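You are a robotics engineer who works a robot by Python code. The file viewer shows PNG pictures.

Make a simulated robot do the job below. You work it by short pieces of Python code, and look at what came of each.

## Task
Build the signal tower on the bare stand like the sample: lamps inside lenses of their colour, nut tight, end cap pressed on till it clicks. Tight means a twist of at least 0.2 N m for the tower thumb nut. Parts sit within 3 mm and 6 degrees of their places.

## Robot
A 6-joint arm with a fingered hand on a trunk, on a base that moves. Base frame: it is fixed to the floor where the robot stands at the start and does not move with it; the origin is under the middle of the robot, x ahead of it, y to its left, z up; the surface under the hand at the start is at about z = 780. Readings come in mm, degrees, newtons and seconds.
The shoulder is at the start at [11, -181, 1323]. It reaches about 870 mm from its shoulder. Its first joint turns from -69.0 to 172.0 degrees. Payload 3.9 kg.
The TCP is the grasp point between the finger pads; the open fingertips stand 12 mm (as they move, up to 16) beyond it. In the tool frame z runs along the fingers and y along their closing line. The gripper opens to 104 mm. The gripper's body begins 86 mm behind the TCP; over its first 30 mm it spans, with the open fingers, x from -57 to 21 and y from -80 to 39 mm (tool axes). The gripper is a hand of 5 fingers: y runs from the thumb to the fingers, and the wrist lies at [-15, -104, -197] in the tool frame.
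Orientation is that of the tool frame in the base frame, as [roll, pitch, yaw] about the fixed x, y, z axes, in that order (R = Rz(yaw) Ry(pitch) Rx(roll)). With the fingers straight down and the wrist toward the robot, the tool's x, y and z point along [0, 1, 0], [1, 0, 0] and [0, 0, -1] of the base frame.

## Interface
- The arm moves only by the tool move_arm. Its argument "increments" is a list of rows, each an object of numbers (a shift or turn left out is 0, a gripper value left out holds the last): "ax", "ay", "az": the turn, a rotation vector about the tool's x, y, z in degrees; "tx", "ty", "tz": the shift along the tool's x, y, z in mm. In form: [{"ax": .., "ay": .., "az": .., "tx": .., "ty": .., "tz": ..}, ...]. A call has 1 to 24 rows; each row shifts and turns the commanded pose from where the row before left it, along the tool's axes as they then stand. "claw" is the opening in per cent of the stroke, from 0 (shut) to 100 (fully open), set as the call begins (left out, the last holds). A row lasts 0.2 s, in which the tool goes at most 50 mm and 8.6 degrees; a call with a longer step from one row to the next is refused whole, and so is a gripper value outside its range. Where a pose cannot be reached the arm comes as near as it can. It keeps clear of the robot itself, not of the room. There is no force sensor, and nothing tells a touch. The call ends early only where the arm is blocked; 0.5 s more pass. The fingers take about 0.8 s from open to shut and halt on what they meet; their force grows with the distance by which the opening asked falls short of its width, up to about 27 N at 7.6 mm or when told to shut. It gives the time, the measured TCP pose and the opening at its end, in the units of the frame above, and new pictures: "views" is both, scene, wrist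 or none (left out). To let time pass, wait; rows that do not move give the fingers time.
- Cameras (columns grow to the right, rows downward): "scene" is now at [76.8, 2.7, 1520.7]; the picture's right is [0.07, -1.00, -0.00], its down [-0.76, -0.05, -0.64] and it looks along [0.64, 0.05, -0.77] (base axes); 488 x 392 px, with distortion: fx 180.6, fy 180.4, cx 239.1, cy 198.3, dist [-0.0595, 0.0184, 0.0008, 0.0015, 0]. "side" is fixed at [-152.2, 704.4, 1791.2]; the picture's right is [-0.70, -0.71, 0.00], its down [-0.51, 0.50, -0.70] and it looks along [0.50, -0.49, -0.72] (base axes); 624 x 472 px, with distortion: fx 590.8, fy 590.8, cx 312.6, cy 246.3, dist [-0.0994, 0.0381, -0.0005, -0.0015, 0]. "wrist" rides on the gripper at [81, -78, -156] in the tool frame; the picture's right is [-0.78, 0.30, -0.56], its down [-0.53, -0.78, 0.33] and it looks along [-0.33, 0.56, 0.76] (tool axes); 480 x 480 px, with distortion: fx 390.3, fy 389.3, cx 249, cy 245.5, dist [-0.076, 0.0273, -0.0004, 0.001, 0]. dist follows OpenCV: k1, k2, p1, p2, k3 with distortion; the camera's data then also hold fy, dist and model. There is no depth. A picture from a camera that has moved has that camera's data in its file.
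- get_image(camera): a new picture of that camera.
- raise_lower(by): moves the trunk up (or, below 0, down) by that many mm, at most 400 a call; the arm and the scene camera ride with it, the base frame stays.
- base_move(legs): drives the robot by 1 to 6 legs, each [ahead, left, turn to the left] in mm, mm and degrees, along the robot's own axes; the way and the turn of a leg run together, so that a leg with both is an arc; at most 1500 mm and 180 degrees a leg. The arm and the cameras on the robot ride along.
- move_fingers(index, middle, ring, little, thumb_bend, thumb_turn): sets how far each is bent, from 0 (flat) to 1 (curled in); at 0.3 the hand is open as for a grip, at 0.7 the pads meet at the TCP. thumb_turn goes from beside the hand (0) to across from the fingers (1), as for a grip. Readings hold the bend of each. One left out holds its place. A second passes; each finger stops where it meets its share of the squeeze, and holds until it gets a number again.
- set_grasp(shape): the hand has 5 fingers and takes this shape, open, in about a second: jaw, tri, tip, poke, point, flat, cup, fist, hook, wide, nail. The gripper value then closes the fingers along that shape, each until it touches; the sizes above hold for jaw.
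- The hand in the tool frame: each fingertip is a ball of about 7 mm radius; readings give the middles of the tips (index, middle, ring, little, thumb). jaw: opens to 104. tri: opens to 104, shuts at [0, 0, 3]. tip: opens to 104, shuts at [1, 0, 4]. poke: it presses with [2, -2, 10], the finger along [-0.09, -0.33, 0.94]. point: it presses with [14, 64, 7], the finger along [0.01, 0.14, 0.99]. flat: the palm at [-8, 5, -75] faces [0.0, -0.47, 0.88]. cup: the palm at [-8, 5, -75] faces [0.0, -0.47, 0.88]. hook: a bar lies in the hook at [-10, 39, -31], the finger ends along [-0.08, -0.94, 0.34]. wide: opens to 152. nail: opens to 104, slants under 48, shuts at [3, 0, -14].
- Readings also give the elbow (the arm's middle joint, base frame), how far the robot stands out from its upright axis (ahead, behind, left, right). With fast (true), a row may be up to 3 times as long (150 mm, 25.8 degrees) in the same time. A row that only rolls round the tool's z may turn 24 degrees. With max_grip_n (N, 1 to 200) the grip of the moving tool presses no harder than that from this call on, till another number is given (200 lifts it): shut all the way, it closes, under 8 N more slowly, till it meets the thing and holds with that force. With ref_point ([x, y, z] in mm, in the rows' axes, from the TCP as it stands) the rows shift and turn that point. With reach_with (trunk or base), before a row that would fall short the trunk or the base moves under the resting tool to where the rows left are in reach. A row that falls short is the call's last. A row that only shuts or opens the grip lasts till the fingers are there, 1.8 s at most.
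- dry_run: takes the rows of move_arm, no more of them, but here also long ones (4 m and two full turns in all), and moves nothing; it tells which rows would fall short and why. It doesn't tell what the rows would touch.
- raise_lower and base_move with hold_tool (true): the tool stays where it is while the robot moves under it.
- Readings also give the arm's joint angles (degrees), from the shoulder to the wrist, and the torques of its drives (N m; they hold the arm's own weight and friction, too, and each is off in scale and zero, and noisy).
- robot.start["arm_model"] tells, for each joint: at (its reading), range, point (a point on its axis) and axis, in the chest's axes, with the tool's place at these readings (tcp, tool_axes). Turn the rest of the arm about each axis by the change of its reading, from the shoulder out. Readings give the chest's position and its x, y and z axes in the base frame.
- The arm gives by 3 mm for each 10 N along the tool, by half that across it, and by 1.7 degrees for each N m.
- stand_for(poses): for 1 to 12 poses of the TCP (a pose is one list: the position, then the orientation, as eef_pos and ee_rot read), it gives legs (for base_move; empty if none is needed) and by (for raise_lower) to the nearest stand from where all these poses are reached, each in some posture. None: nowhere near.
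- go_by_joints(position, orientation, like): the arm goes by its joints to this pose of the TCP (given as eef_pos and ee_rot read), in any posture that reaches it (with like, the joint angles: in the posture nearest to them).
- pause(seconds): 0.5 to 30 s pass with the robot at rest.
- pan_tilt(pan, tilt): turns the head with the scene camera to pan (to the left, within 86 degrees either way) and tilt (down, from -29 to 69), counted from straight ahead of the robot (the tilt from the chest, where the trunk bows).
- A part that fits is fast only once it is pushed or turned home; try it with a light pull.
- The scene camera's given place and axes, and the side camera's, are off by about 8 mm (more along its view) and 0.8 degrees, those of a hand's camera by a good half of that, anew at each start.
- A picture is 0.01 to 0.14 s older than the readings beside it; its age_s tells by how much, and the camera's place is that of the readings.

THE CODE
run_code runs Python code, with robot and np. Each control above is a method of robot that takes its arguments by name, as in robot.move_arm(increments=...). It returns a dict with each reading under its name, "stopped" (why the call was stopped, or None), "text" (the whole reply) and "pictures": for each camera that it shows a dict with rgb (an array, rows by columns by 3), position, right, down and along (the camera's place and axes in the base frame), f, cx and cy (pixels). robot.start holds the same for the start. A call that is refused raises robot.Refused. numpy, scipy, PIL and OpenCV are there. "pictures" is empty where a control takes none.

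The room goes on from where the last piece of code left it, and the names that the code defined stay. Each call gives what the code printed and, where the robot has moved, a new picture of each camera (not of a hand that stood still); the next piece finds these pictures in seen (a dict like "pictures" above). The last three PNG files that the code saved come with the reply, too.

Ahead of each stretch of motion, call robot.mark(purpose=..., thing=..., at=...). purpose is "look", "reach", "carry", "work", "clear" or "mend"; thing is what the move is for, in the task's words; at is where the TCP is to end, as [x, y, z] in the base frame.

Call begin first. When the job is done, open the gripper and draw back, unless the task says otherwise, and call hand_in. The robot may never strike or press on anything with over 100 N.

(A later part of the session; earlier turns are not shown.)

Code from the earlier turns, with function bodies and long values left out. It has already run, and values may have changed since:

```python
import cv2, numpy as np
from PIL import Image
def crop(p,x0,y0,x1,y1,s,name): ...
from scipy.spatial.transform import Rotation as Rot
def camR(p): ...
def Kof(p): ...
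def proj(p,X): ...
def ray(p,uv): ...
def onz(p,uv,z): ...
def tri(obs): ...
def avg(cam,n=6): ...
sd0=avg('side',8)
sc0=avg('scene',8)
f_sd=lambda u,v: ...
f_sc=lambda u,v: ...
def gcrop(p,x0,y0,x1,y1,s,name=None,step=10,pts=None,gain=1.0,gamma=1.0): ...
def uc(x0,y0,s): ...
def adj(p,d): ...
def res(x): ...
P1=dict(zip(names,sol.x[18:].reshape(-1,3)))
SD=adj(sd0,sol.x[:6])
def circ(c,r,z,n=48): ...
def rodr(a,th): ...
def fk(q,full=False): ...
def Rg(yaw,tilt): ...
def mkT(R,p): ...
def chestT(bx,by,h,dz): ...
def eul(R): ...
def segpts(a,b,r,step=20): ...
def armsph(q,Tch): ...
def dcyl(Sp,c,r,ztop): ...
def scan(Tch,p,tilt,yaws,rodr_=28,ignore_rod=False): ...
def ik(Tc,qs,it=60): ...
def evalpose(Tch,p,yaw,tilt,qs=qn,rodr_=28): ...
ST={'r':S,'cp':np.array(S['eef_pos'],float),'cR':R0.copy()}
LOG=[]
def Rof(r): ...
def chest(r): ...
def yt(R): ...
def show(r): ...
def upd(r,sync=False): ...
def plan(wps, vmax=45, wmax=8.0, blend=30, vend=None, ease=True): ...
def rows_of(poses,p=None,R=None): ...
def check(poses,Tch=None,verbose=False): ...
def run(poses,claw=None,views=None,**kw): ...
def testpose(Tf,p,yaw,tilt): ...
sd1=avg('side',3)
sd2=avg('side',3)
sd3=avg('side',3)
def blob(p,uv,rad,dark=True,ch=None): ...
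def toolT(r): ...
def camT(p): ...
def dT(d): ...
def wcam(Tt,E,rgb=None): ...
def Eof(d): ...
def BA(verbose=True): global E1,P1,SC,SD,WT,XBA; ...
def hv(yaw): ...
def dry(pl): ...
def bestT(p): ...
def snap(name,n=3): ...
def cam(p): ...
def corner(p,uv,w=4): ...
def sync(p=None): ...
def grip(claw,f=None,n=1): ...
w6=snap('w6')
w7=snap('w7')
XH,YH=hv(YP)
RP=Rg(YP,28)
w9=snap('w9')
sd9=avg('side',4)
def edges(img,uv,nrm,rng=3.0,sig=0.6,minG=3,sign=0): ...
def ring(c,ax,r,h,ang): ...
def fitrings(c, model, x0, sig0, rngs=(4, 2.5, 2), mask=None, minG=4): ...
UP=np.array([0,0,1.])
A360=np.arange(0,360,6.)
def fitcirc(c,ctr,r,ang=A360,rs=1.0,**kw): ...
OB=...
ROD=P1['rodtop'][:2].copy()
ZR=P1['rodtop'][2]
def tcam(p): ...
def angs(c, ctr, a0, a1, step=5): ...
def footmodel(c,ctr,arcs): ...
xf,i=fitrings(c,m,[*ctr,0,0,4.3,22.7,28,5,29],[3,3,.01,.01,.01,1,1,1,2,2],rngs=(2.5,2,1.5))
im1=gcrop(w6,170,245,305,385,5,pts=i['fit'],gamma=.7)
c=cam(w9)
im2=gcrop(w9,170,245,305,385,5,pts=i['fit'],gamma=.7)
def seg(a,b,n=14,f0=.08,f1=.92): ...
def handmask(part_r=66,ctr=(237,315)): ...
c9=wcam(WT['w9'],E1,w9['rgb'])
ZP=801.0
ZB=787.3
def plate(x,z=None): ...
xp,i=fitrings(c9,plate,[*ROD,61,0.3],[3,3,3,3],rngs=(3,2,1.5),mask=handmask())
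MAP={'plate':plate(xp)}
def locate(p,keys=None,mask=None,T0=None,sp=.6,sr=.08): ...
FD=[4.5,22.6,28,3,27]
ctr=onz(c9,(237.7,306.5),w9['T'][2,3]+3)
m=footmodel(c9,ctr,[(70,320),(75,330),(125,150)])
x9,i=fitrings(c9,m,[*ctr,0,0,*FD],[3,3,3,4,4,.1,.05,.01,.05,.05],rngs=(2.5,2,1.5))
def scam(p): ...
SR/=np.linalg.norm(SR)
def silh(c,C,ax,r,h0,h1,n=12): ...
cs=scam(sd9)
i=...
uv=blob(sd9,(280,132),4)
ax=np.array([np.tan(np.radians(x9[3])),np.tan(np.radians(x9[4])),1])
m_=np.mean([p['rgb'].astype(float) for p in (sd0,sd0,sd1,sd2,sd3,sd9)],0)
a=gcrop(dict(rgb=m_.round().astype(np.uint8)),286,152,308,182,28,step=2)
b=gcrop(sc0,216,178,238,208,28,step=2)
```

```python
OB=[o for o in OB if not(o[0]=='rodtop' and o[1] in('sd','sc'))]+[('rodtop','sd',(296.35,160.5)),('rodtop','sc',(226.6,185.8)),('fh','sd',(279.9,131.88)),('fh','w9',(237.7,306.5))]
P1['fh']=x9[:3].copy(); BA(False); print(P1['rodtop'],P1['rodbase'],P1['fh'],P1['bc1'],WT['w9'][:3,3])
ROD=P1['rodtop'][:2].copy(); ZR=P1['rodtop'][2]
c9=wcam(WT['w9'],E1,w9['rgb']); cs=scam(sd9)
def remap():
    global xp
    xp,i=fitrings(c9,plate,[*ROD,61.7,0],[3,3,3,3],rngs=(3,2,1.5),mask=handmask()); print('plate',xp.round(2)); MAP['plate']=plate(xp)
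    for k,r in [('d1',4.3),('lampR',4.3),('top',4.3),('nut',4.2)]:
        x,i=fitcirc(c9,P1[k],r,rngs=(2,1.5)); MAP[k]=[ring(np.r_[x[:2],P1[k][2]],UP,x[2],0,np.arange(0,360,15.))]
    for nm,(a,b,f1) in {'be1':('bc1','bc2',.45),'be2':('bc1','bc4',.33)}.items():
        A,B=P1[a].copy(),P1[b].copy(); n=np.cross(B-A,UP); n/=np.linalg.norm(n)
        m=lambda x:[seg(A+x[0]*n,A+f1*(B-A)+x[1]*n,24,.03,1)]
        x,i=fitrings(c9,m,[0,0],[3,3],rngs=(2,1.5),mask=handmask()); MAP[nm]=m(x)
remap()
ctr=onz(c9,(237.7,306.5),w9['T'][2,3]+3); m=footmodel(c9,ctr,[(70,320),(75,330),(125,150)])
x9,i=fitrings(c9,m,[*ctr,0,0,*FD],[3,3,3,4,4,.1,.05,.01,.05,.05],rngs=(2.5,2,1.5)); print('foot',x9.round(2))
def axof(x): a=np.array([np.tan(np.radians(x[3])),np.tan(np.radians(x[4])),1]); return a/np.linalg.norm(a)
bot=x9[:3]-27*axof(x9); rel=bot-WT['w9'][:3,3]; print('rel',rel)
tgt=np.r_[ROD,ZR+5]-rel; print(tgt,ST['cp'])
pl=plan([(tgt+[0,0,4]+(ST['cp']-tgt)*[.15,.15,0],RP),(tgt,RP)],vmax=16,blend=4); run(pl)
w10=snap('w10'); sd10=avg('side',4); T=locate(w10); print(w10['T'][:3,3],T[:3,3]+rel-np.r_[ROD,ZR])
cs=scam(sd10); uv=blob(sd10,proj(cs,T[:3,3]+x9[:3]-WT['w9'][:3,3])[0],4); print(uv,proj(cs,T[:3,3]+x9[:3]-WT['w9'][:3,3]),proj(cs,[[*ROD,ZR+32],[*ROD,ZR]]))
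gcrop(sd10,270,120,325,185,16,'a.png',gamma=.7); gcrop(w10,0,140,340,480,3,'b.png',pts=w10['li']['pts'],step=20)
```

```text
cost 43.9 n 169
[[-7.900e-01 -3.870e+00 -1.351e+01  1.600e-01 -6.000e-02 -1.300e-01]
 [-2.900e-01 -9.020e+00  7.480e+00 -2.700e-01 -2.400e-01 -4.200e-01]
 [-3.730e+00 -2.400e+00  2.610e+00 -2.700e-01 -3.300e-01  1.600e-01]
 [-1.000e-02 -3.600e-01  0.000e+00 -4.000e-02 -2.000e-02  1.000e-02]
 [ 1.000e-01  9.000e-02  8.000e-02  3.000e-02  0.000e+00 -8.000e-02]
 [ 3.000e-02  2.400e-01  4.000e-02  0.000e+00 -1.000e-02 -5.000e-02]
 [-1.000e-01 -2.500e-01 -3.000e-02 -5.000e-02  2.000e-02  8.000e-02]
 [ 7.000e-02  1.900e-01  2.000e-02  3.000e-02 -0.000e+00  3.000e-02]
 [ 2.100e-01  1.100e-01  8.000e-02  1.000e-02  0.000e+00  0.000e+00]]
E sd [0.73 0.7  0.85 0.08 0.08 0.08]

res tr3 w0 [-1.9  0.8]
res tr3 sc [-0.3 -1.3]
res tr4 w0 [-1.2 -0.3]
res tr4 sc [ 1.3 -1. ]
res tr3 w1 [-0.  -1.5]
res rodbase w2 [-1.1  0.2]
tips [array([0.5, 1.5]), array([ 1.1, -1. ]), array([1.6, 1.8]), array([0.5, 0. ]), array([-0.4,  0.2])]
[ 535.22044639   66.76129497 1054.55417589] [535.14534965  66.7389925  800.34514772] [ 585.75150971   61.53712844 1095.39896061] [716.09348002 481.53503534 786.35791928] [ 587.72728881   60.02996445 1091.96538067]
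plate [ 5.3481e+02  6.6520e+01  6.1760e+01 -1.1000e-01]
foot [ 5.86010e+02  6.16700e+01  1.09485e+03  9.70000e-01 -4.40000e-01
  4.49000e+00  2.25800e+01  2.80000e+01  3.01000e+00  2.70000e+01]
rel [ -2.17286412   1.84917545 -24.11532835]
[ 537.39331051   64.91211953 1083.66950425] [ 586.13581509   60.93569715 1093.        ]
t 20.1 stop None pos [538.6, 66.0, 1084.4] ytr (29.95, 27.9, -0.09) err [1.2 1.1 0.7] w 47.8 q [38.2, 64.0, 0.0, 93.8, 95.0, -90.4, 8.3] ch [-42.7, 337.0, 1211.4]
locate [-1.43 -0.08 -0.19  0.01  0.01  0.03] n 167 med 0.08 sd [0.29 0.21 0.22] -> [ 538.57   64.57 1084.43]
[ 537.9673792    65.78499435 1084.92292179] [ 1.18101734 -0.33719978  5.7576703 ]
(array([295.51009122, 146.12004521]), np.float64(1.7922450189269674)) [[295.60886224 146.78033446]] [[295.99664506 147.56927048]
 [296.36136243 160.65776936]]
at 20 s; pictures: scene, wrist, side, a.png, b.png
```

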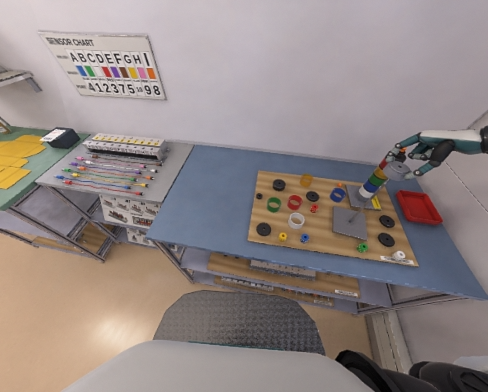

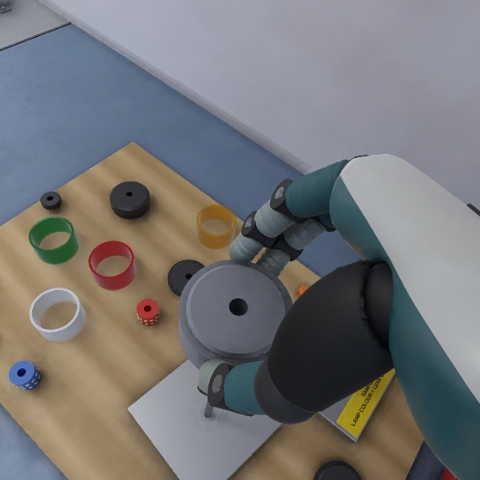

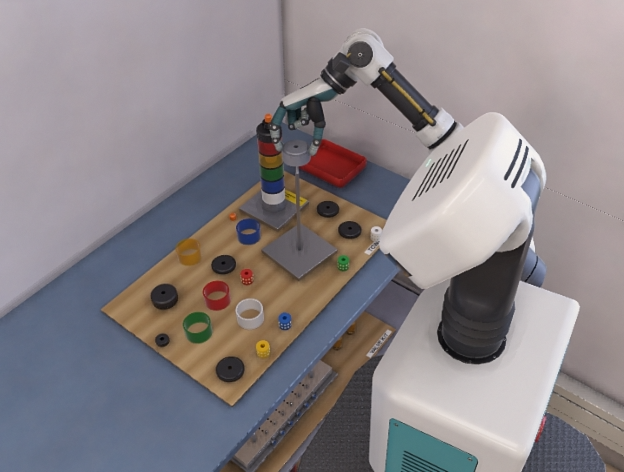

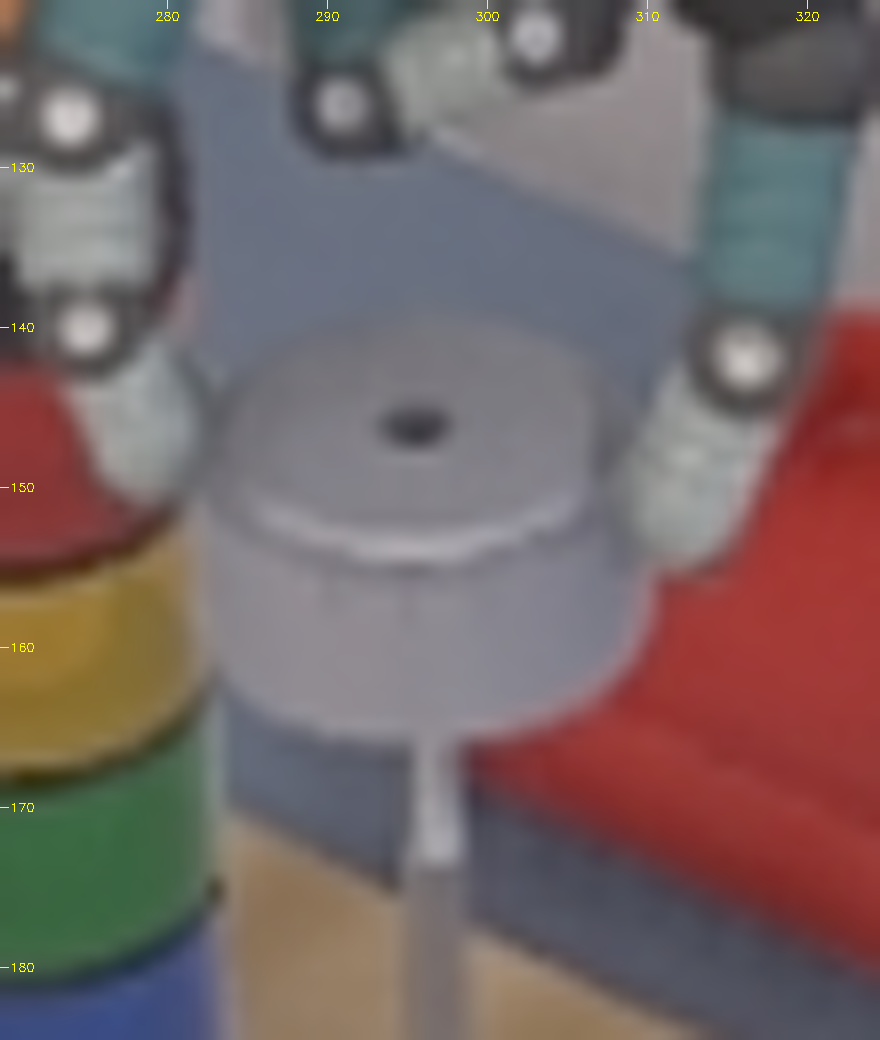

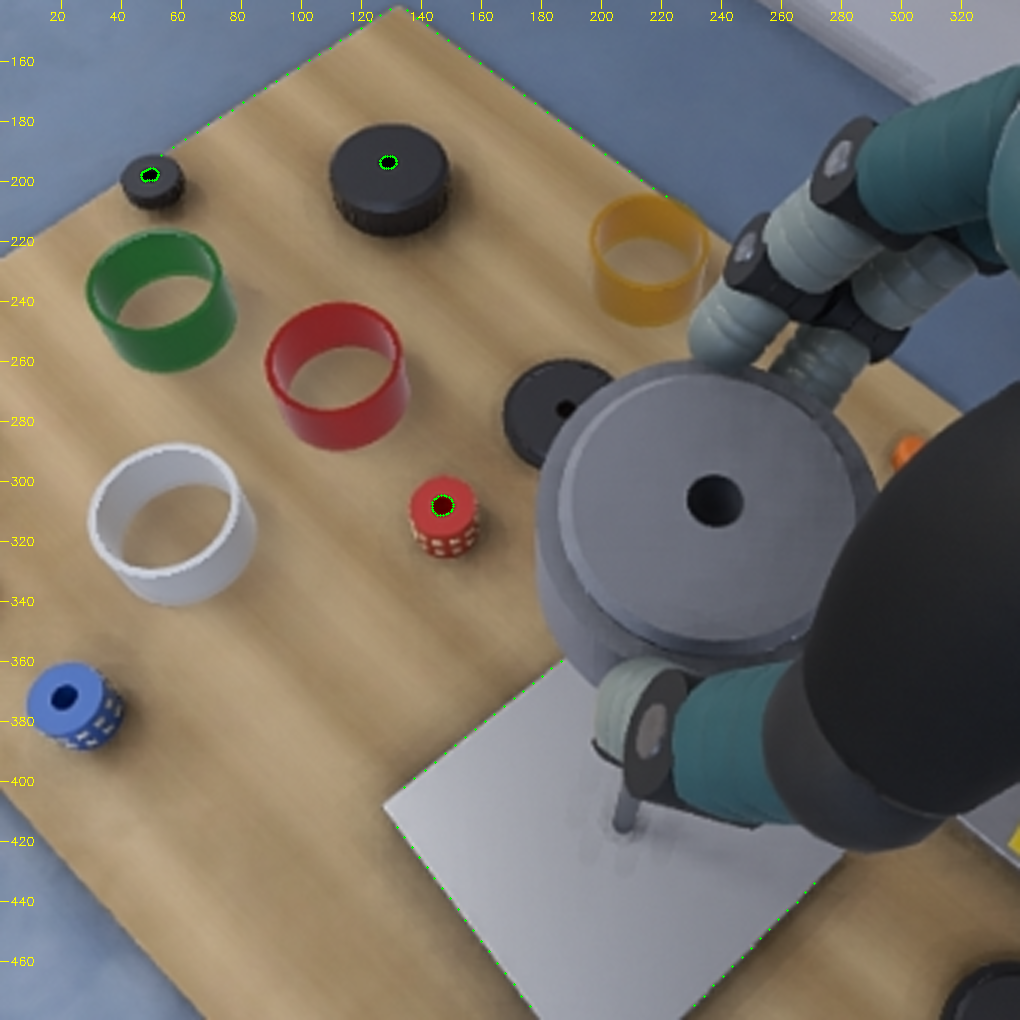

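```python
p=ST['cp']+[-1.2,0.35,0]
run([(p+[0,0,-1.5],RP),(p+[0,0,-3],RP),(p+[0,0,-5],RP),(p+[0,0,-7.5],RP),(p+[0,0,-10],RP)])
w11=snap('w11'); sd11=avg('side',3); T=locate(w11); print(T[:3,3]+rel-np.r_[ROD,ZR])
print(blob(w10,(238,307),14),blob(w11,(238,307),14)); print(LOG[-2]['joint torques'],LOG[-1]['joint torques'])
cs=scam(sd11); print(blob(sd11,(296,150),4),proj(cs,T[:3,3]+x9[:3]-WT['w9'][:3,3]))
Image.fromarray(np.hstack([gcrop(w,170,230,310,420,4,gamma=.7) for w in (w10,w11)])).save('a.png')
```

```text
t 21.6 stop None pos [536.8, 65.5, 1073.5] ytr (29.89, 27.9, -0.18) err [ 0.6  0.2 -0.2] w 47.8 q [35.5, 65.1, 0.0, 94.5, 96.1, -87.9, 7.6] ch [-42.2, 337.3, 1211.4]
locate [-0.8   0.43 -0.68  0.01  0.07 -0.01] n 173 med 0.07 sd [0.3  0.21 0.22] -> [ 537.03   64.92 1073.45]
[-0.36145443  0.00686695 -5.21898167]
(array([237.84019305, 306.59916133]), np.float64(9.061151266535584)) (array([237.84901927, 306.5985031 ]), np.float64(9.067688811256499))
[10.63, 13.01, -0.37, 2.97, 0.01, 0.79, 0.04] [9.78, 13.41, -0.03, 3.02, -0.01, 0.78, -0.01]
(array([296.15957755, 151.1838831 ]), np.float64(1.8327628721413438)) [[296.15372938 151.74035124]]
at 22 s; pictures: scene, wrist, side, a.png
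```

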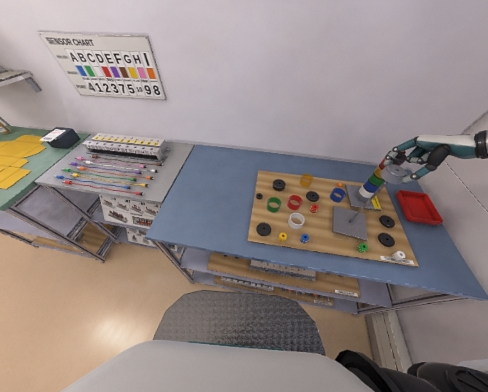

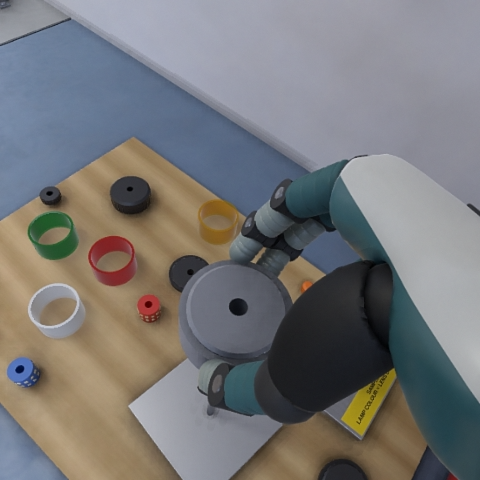

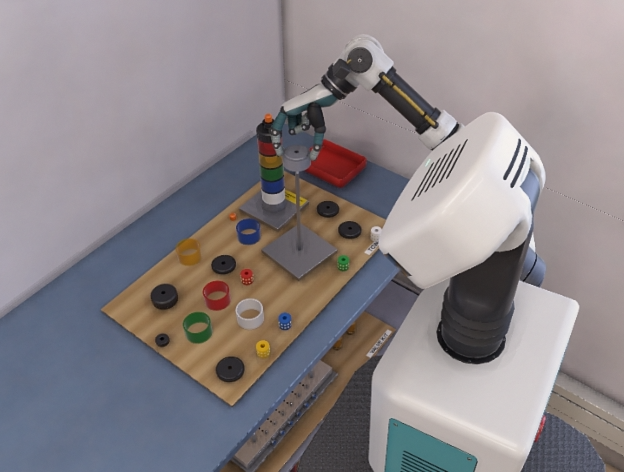

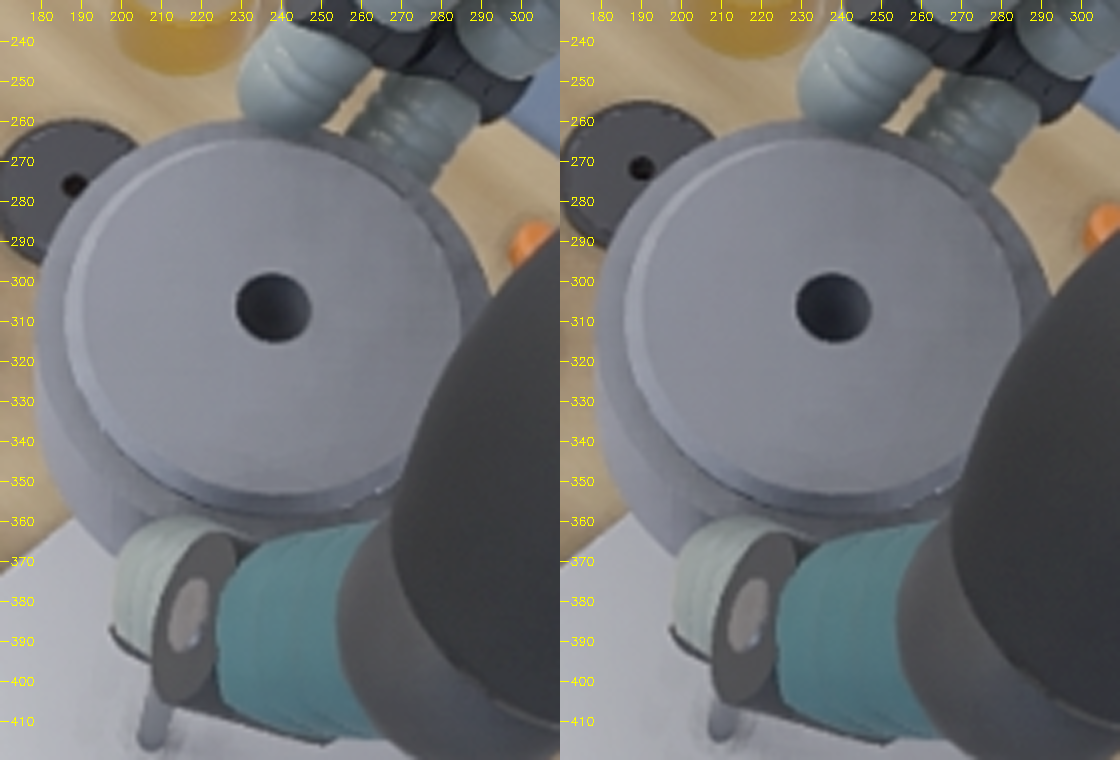

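```python
p=ST['cp'].copy()
run(plan([(p+[0,0,-30],RP)],vmax=10))
w12=snap('w12'); T=locate(w12); print(T[:3,3]+rel-np.r_[ROD,ZR]); c=wcam(T,E1,w12['rgb'])
a=gcrop(w12,190,260,290,360,6,gamma=.7,pts=proj(c,circ(ROD,3,ZR,16)))
run(plan([(p+[0,0,-85],RP)],vmax=18))
w13=snap('w13'); T=locate(w13); print(T[:3,3]+rel-np.r_[ROD,ZR]); c=wcam(T,E1,w13['rgb'])
b=gcrop(w13,170,170,370,370,3,gamma=.7,pts=proj(c,circ(ROD,3,ZR,16)))
Image.fromarray(np.hstack([a,b])).save('a.png')
sd13=avg('side',3); gcrop(sd13,250,110,370,230,8,'b.png',gamma=.7)
print([l['joint torques'] for l in LOG[-3:]])
```

```text
t 22.8 stop None pos [537.8, 64.6, 1047.9] ytr (29.96, 27.9, 0.27) err [ 1.6 -0.7  4.2] w 47.8 q [30.5, 66.2, 0.0, 94.5, 97.0, -83.4, 4.9] ch [-43.8, 338.8, 1210.7]
locate [-1.29 -0.59  0.05  0.07  0.03  0.06] n 188 med 0.07 sd [0.23 0.19 0.2 ] -> [ 537.07   63.25 1047.46]
[ -0.32698663  -1.66018096 -31.21197953]
t 24.0 stop None pos [537.9, 64.9, 987.7] ytr (29.75, 28.1, -0.09) err [ 1.7 -0.4 -1. ] w 47.6 q [22.8, 65.2, 0.0, 94.1, 96.1, -77.0, 0.6] ch [-43.4, 338.2, 1211.1]
locate [-0.18 -0.84 -0.66  0.08 -0.01 -0.03] n 186 med 0.07 sd [0.16 0.13 0.18] -> [536.65  62.67 988.92]
[ -0.7411515   -2.24370207 -89.74985506]
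[[9.78, 13.41, -0.03, 3.02, -0.01, 0.78, -0.01], [5.7, 12.16, -0.08, 2.03, -0.53, -0.69, -0.29], [8.53, 14.55, -0.09, 3.1, -0.01, 0.02, 0.02]]
at 24 s; pictures: scene, wrist, side, a.png, b.png
```

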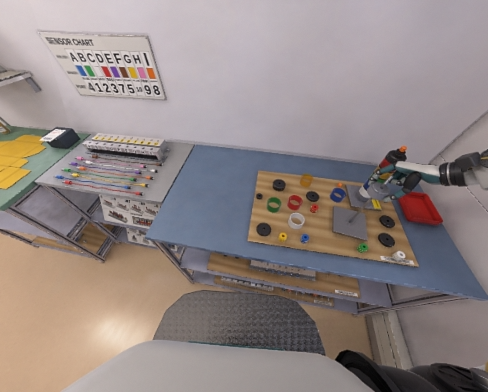

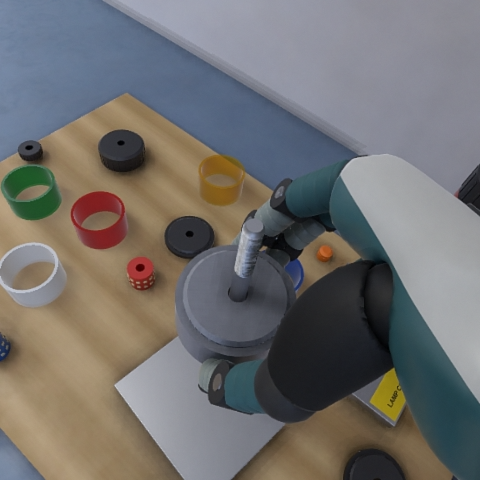

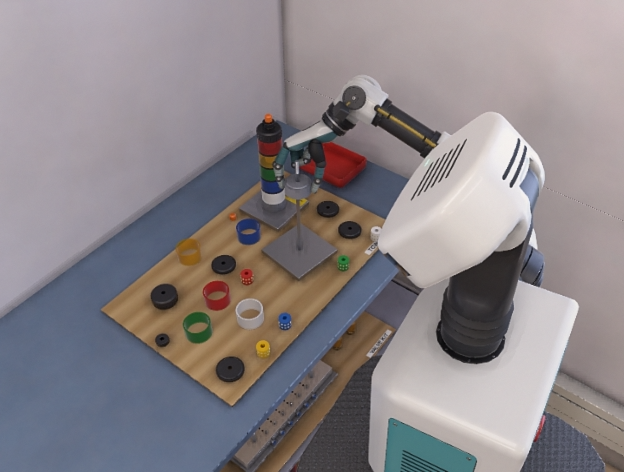

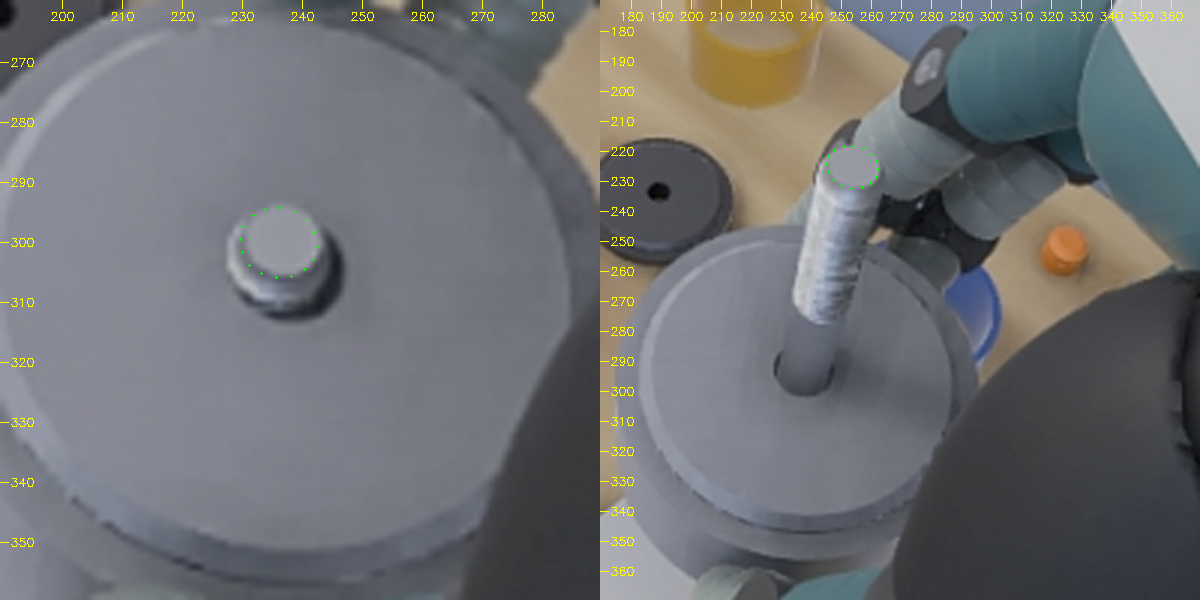

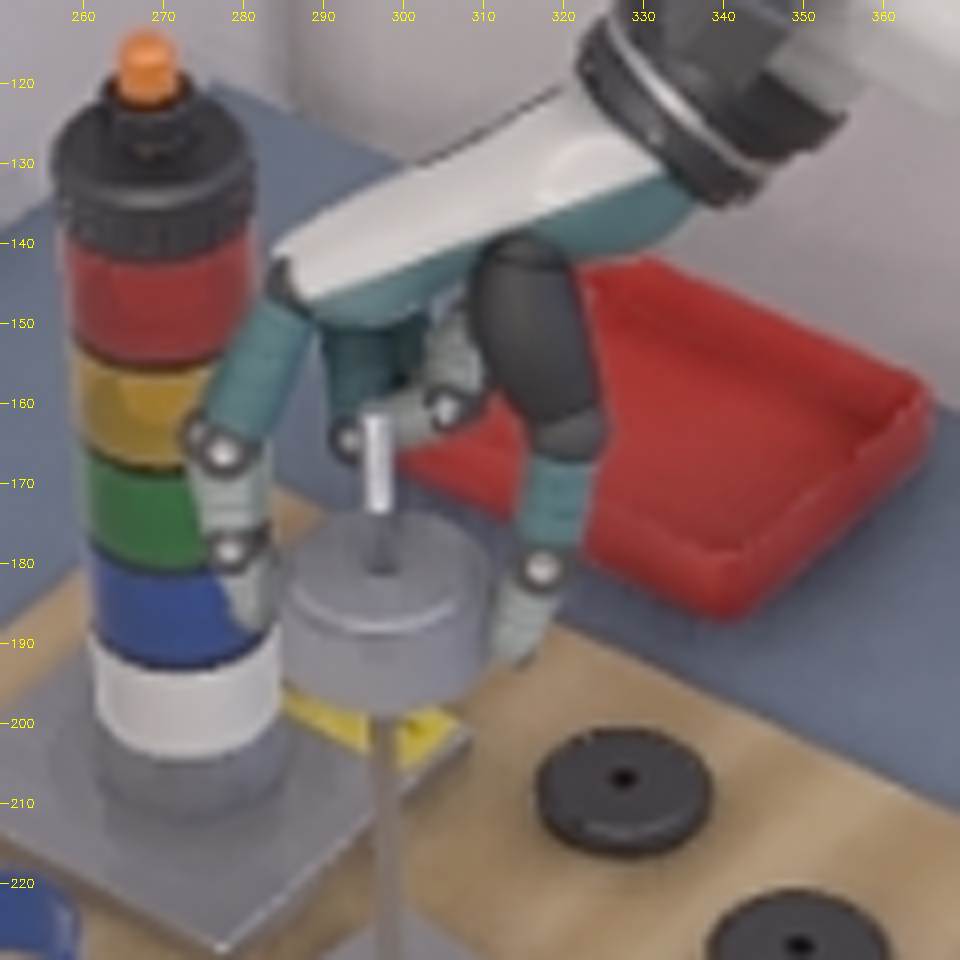

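```python
BIAS=[]
def rec(p): 
    BIAS.append((p['name'],p['cmd'][:3,3].copy(),p['TL'][:3,3]-p['cmd'][:3,3])); print('bias',BIAS[-1][1].round(1),BIAS[-1][2].round(2),'rot',np.degrees(Rot.from_matrix(p['TL'][:3,:3]@p['cmd'][:3,:3].T).as_rotvec()).round(2),p['r']['joint torques'])
for p_ in (w10,w11,w12,w13): rec(p_)
def footpose(w,uv,dz):
    c=wcam(w['TL'],E1,w['rgb']); ctr=onz(c,uv,w['TL'][2,3]+dz); As=[angs(c,ctr,70,250),angs(c,ctr,75,245),angs(c,ctr,125,150)]
    def m(x):
        ax=axof(x); return [ring(x[:3],ax,22.58,0,As[0]),ring(x[:3],ax,28,-3,As[1]),ring(x[:3],ax,28,-27,As[2])]
    x,i=fitrings(c,m,[*ctr,0,0],[3,3,3,4,4],rngs=(3,2,1.5)); print('foot',x.round(2),'rel',(x[:3]-w['TL'][:3,3]).round(2),i['n'],round(i['med'],2)); return x
footpose(w11,(237.8,306.6),3); footpose(w12,(237,304),5); footpose(w13,(237.5,291.5),15)
p=ST['cp']+[0.6,2.0,0]
run([(p,RP)]+[(p+[0,0,-d],RP) for d in (3,10,20,32,44,53,58,60)])
w14=snap('w14'); T=locate(w14); rec(w14); print(T[:3,3]+rel-np.r_[ROD,ZR]); footpose(w14,(237.5,291.5),15)
Image.fromarray(np.hstack([gcrop(w,160,220,320,420,4,gamma=.7) for w in (w13,w14)])).save('a.png')
```

```text
bias [ 537.4   64.9 1083.7] [ 1.18 -0.34  0.76] rot [-0.13  0.05 -0.05] [10.63, 13.01, -0.37, 2.97, 0.01, 0.79, 0.04]
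bias [ 536.2   65.3 1073.7] [ 0.84 -0.34 -0.22] rot [-0.03  0.13 -0.05] [9.78, 13.41, -0.03, 3.02, -0.01, 0.78, -0.01]
bias [ 536.2   65.3 1043.7] [ 0.87 -2.01  3.79] rot [ 0.03 -0.1  -0.09] [5.7, 12.16, -0.08, 2.03, -0.53, -0.69, -0.29]
bias [536.2  65.3 988.7] [ 0.46 -2.59  0.25] rot [-0.02  0.11 -0.14] [8.53, 14.55, -0.09, 3.1, -0.01, 0.02, 0.02]
foot [ 535.51   66.67 1075.61    1.14   -1.13] rel [-1.53  1.75  2.16] 63 0.09
foot [ 5.35560e+02  6.54100e+01  1.05151e+03  8.50000e-01 -1.03000e+00] rel [-1.51  2.15  4.05] 64 0.07
foot [ 534.89   66.32 1003.22    1.02   -1.2 ] rel [-1.76  3.65 14.3 ] 73 0.09
t 26.1 stop None pos [537.1, 66.9, 929.9] ytr (29.85, 27.8, -0.09) err [ 0.3 -0.4  1.2] w 48.8 q [19.1, 60.0, 0.0, 91.4, 91.8, -74.4, -4.2] ch [-43.4, 338.1, 1211.2]
locate [-1.59 -0.51 -0.39  0.05  0.05  0.02] n 185 med 0.12 sd [0.12 0.08 0.15] -> [537.62  64.89 929.58]
bias [536.8  67.3 928.7] [ 0.83 -2.37  0.91] rot [-0.18  0.06 -0.06] [8.86, 12.46, -0.24, 4.31, 0.5, 0.14, -0.03]
[ 2.28329903e-01 -2.36807029e-02 -1.49087240e+02]
foot [ 5.3536e+02  6.8060e+01  9.4337e+02  3.2000e-01 -3.5000e-01] rel [-2.26  3.17 13.78] 74 0.08
at 26 s; pictures: scene, wrist, side, a.png
```

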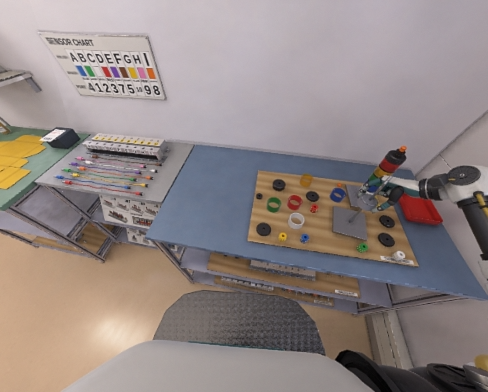

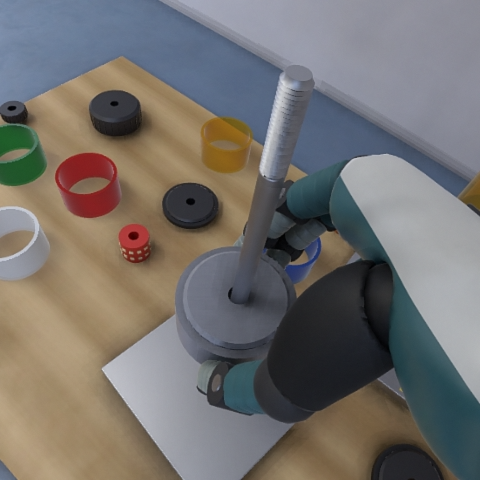

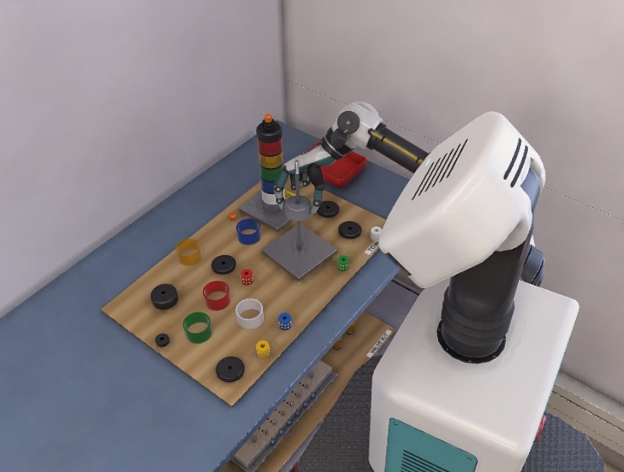

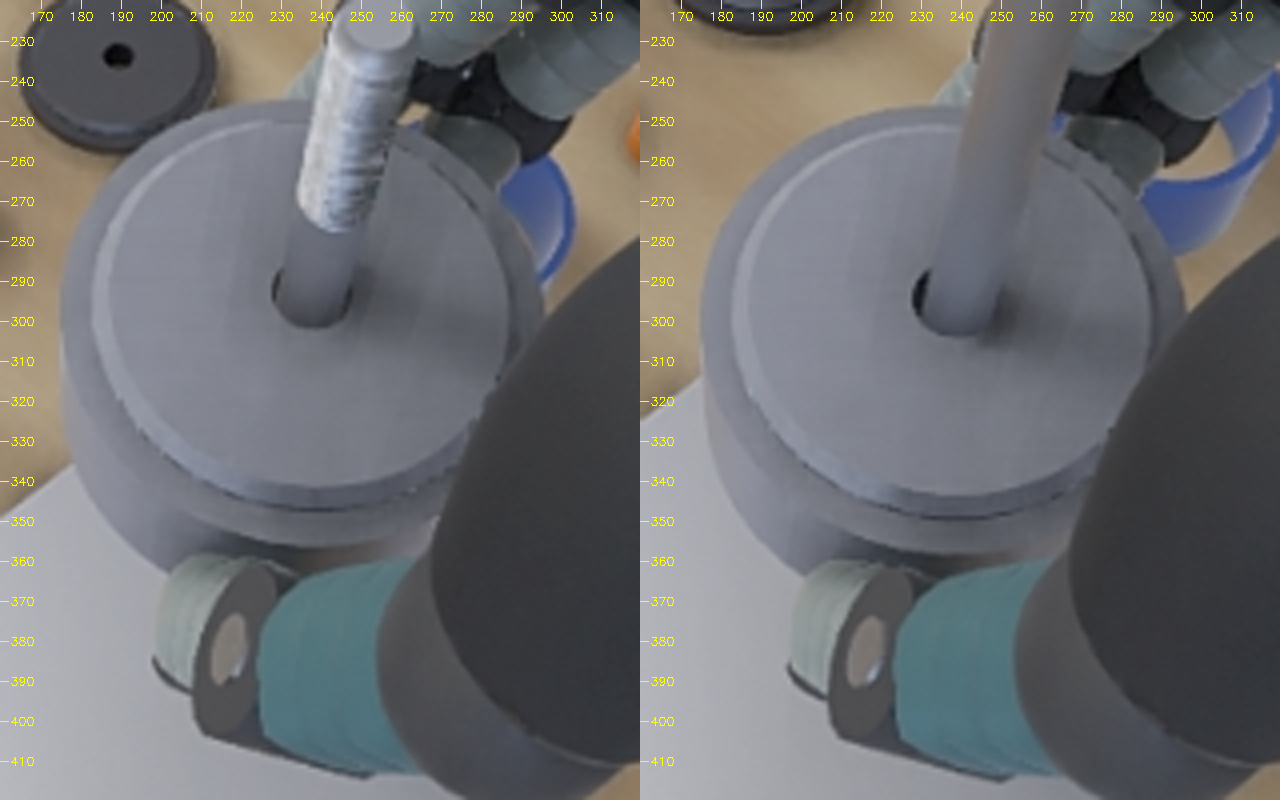

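```python
c=wcam(w14['TL'],E1,w14['rgb'])
x,i=fitrings(c,lambda x:[ring(np.r_[x[:2],ZR],UP,x[2],0,A360)],[*ROD,3],[2,2,1],rngs=(4,2)); print('rodtop',x.round(2),i['n'])
for z0,z1 in((1028,1048),(990,1020),(950,965)):
    x,i=fitrings(c,lambda x:silh(c,np.r_[ROD,z0]+x[0]*XH,UP,x[1],0,z1-z0),[0,4],[3,1],rngs=(4,2)); print('rod',z0,x.round(2),i['n'],round(i['med'],2))
p=ST['cp']+[0,-0.7,0]
pl=plan([(np.r_[p[:2],820],RP)],vmax=20); check(pl); run(pl)
w15=snap('w15'); T=locate(w15); rec(w15); footpose(w15,(237.5,293),14)
Image.fromarray(np.hstack([gcrop(w,160,220,320,420,4,gamma=.7) for w in (w14,w15)])).save('a.png')
```

```text
rodtop [535.64  67.07   2.97] 46
rod 1028 [0.03 3.91] 24 0.08
rod 990 [0.04 3.84] 22 0.13
rod 950 [0.1  3.74] 16 0.08
rows 6 ikerr 0.0 margin/rod/tower/sample/armz [ 41.  15.  19.  41. 926.] qend [ 18.  48.   0.  79.  84. -72. -18.]
t 27.8 stop None pos [537.8, 66.7, 821.2] ytr (29.89, 27.9, -0.18) err [1.  0.1 1.2] w 48.0 q [17.8, 48.7, 0.0, 80.4, 84.2, -72.2, -16.4] ch [-43.6, 338.3, 1211.2]
locate [-0.97 -1.19 -1.43  0.28  0.26  0.01] n 133 med 0.13 sd [0.06 0.04 0.13] -> [537.65  64.7  822.33]
bias [536.8  66.6 820. ] [ 0.86 -1.87  2.33] rot [-0.06  0.41  0.02] [8.9, 10.93, -0.38, 5.31, 0.51, 0.3, 0.12]
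foot [534.38  66.24 843.24   1.78   7.14] rel [-3.27  1.55 20.9 ] 40 0.21
at 28 s; pictures: scene, wrist, side, a.png
```

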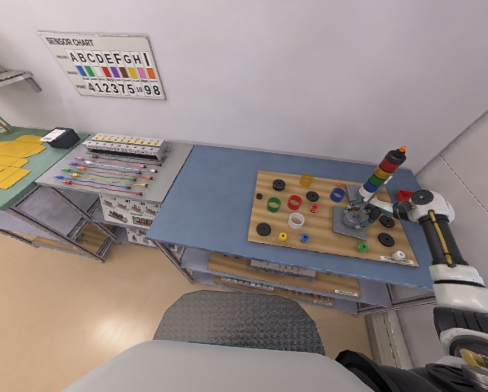

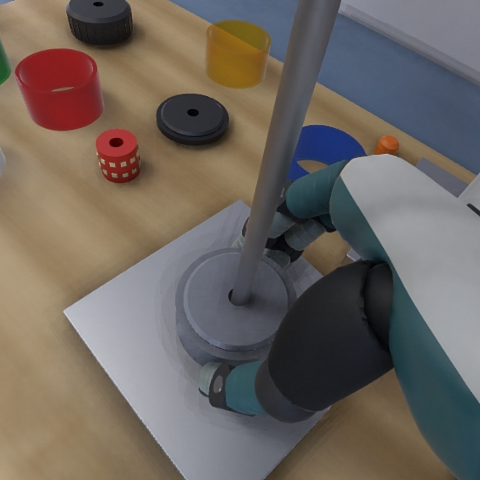

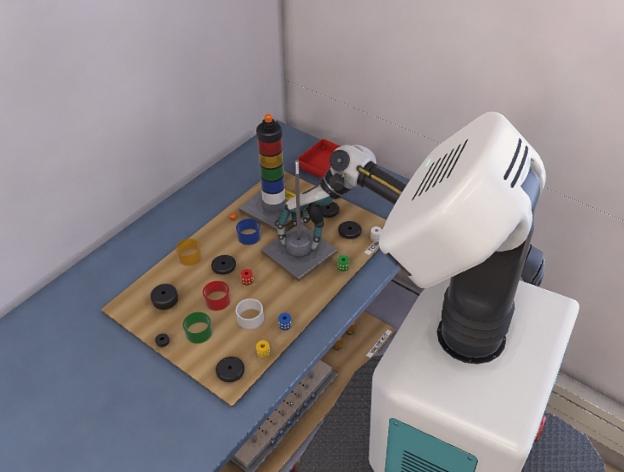

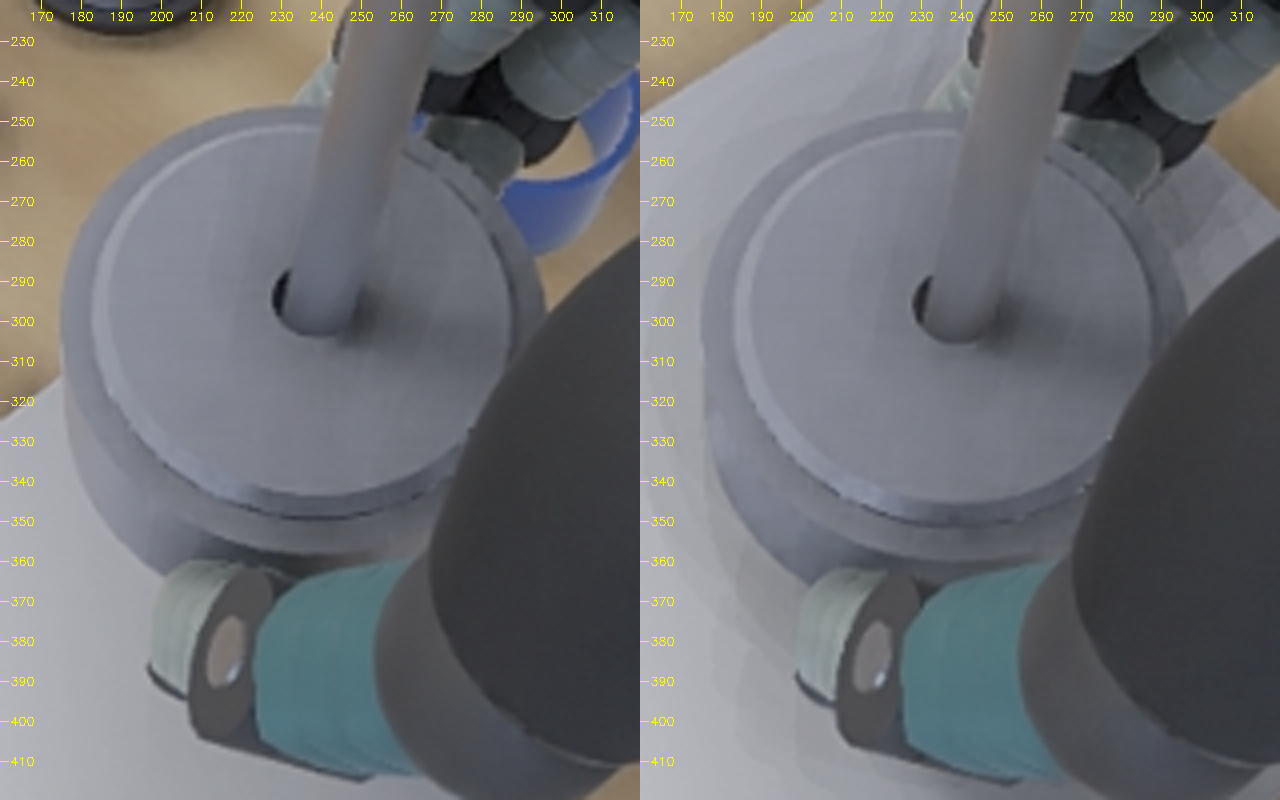

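```python
p=ST['cp'].copy(); run([(p+[0,-0.3,-2.5],RP),(p+[0,-0.5,-4.5],RP)])
robot.mark(purpose='clear',thing='grey foot',at=[float(p[0]),float(p[1]),815.5])
r=grip(70)
w16=snap('w16'); T=locate(w16); rec(w16)
try: footpose(w16,(237,298),11)
except Exception as e: print(e)
gcrop(w16,40,170,340,480,4,'a.png',gamma=.8,pts=w16['li']['pts'],step=20)
```

```text
t 28.4 stop None pos [539.0, 65.4, 818.7] ytr (29.9, 27.8, 0.0) err [ 2.2 -0.7  3.2] w 48.0 q [17.9, 48.4, 0.0, 79.6, 84.2, -72.0, -17.1] ch [-43.9, 339.1, 1211.0]
t 29.8 stop None pos [537.8, 66.8, 818.0] ytr (29.91, 27.9, 0.18) err [1.  0.7 2.5] w 76.7 q [17.7, 48.4, 0.0, 79.7, 84.4, -71.7, -17.2] ch [-44.3, 339.3, 1211.0]
[0.42, 0.37, 0.97, 0.97, 0.41, 0.99] [[9.2, 43.0, 4.4], [-7.7, 50.3, 2.5], [-25.3, -7.1, -58.1], [-37.3, -7.8, -63.7], [0.1, -46.2, 3.0]]
locate [-1.07 -0.58  0.66  0.09  0.33  0.03] n 127 med 0.19 sd [0.07 0.04 0.12] -> [536.99  65.89 817.11]
bias [536.8  66.1 815.5] [ 0.2  -0.17  1.61] rot [ 0.3   0.04 -0.07] [8.69, 13.08, -0.21, 4.05, -0.21, 0.27, -0.09]
foot [ 5.3421e+02  6.7040e+01  8.2911e+02  1.9000e-01 -2.4900e+00] rel [-2.78  1.15 12.  ] 56 0.11
at 30 s; pictures: scene, wrist, side, a.png
```

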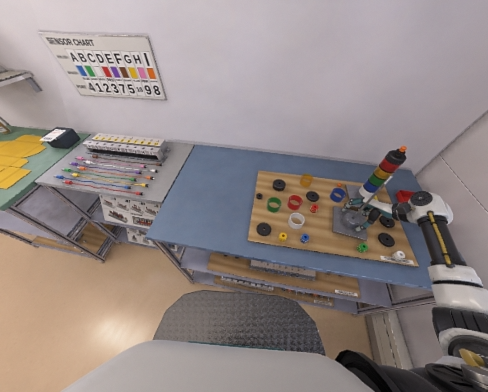

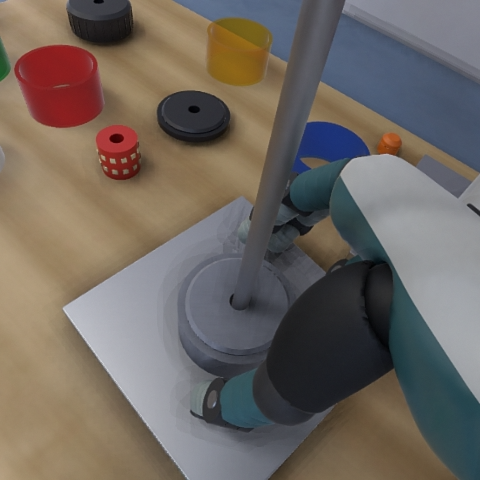

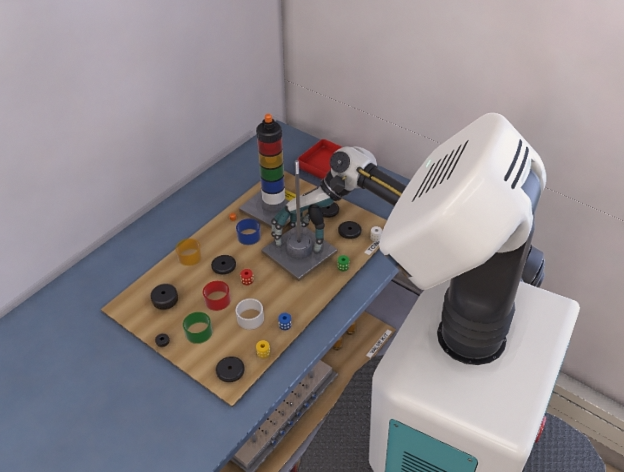

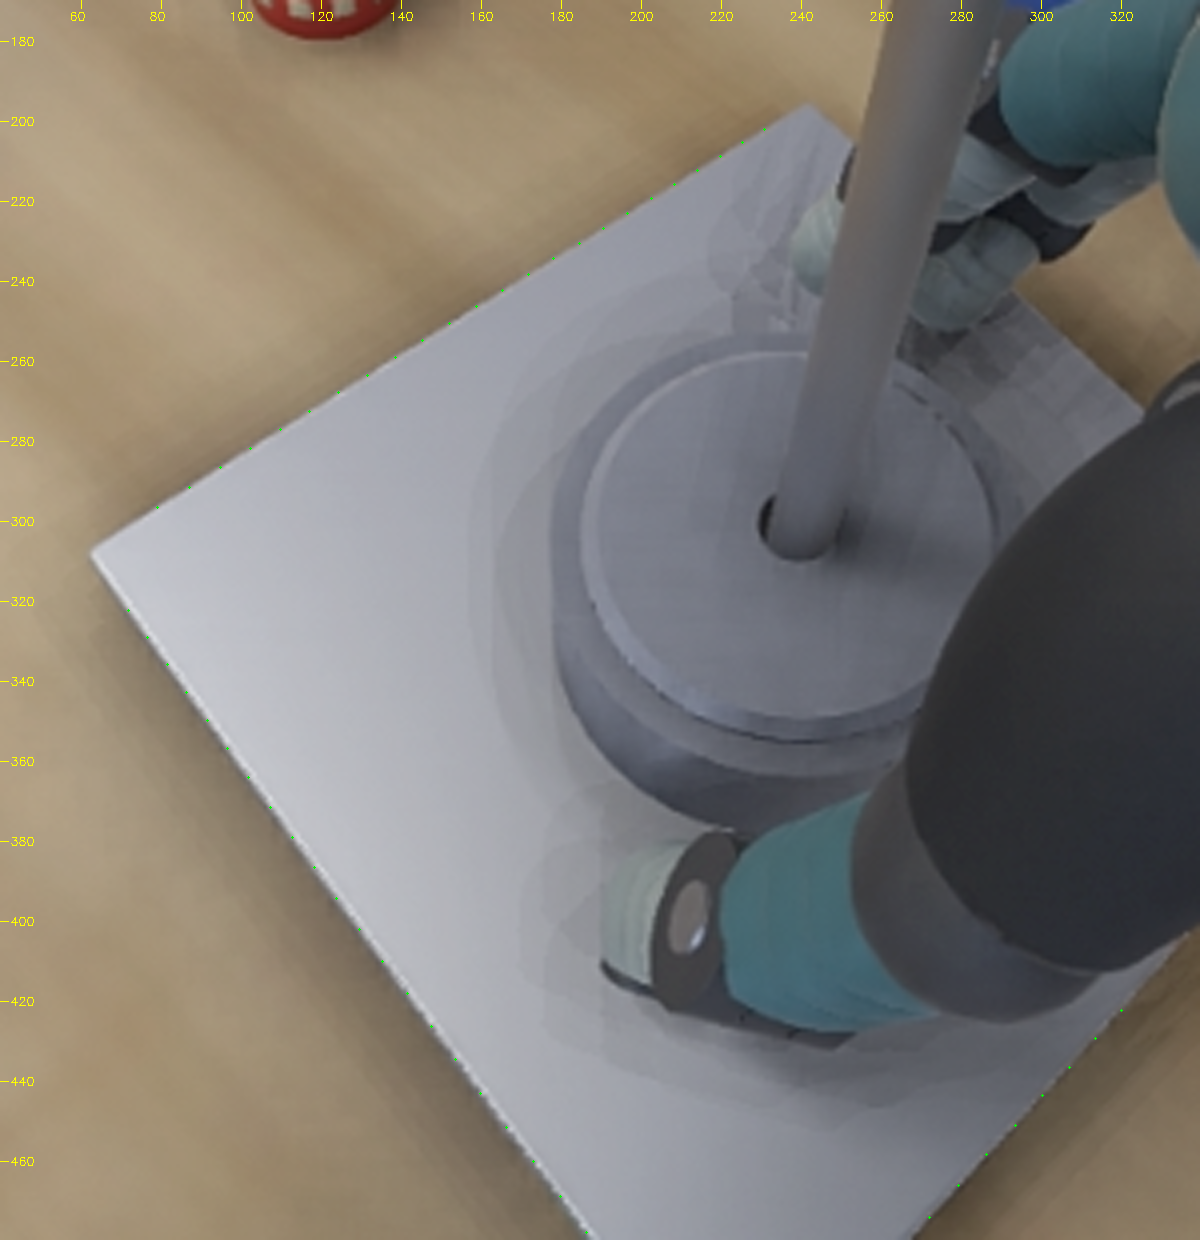

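```python
gcrop(w15,0,0,280,200,5,'a.png',gamma=.6,step=20)
gcrop(w15,145,85,240,155,12,'b.png',gamma=.45,gain=1.3)
gcrop(w15,85,120,155,190,12,'c.png',gamma=.7)
```

```text
at 30 s; pictures: a.png, b.png, c.png
```

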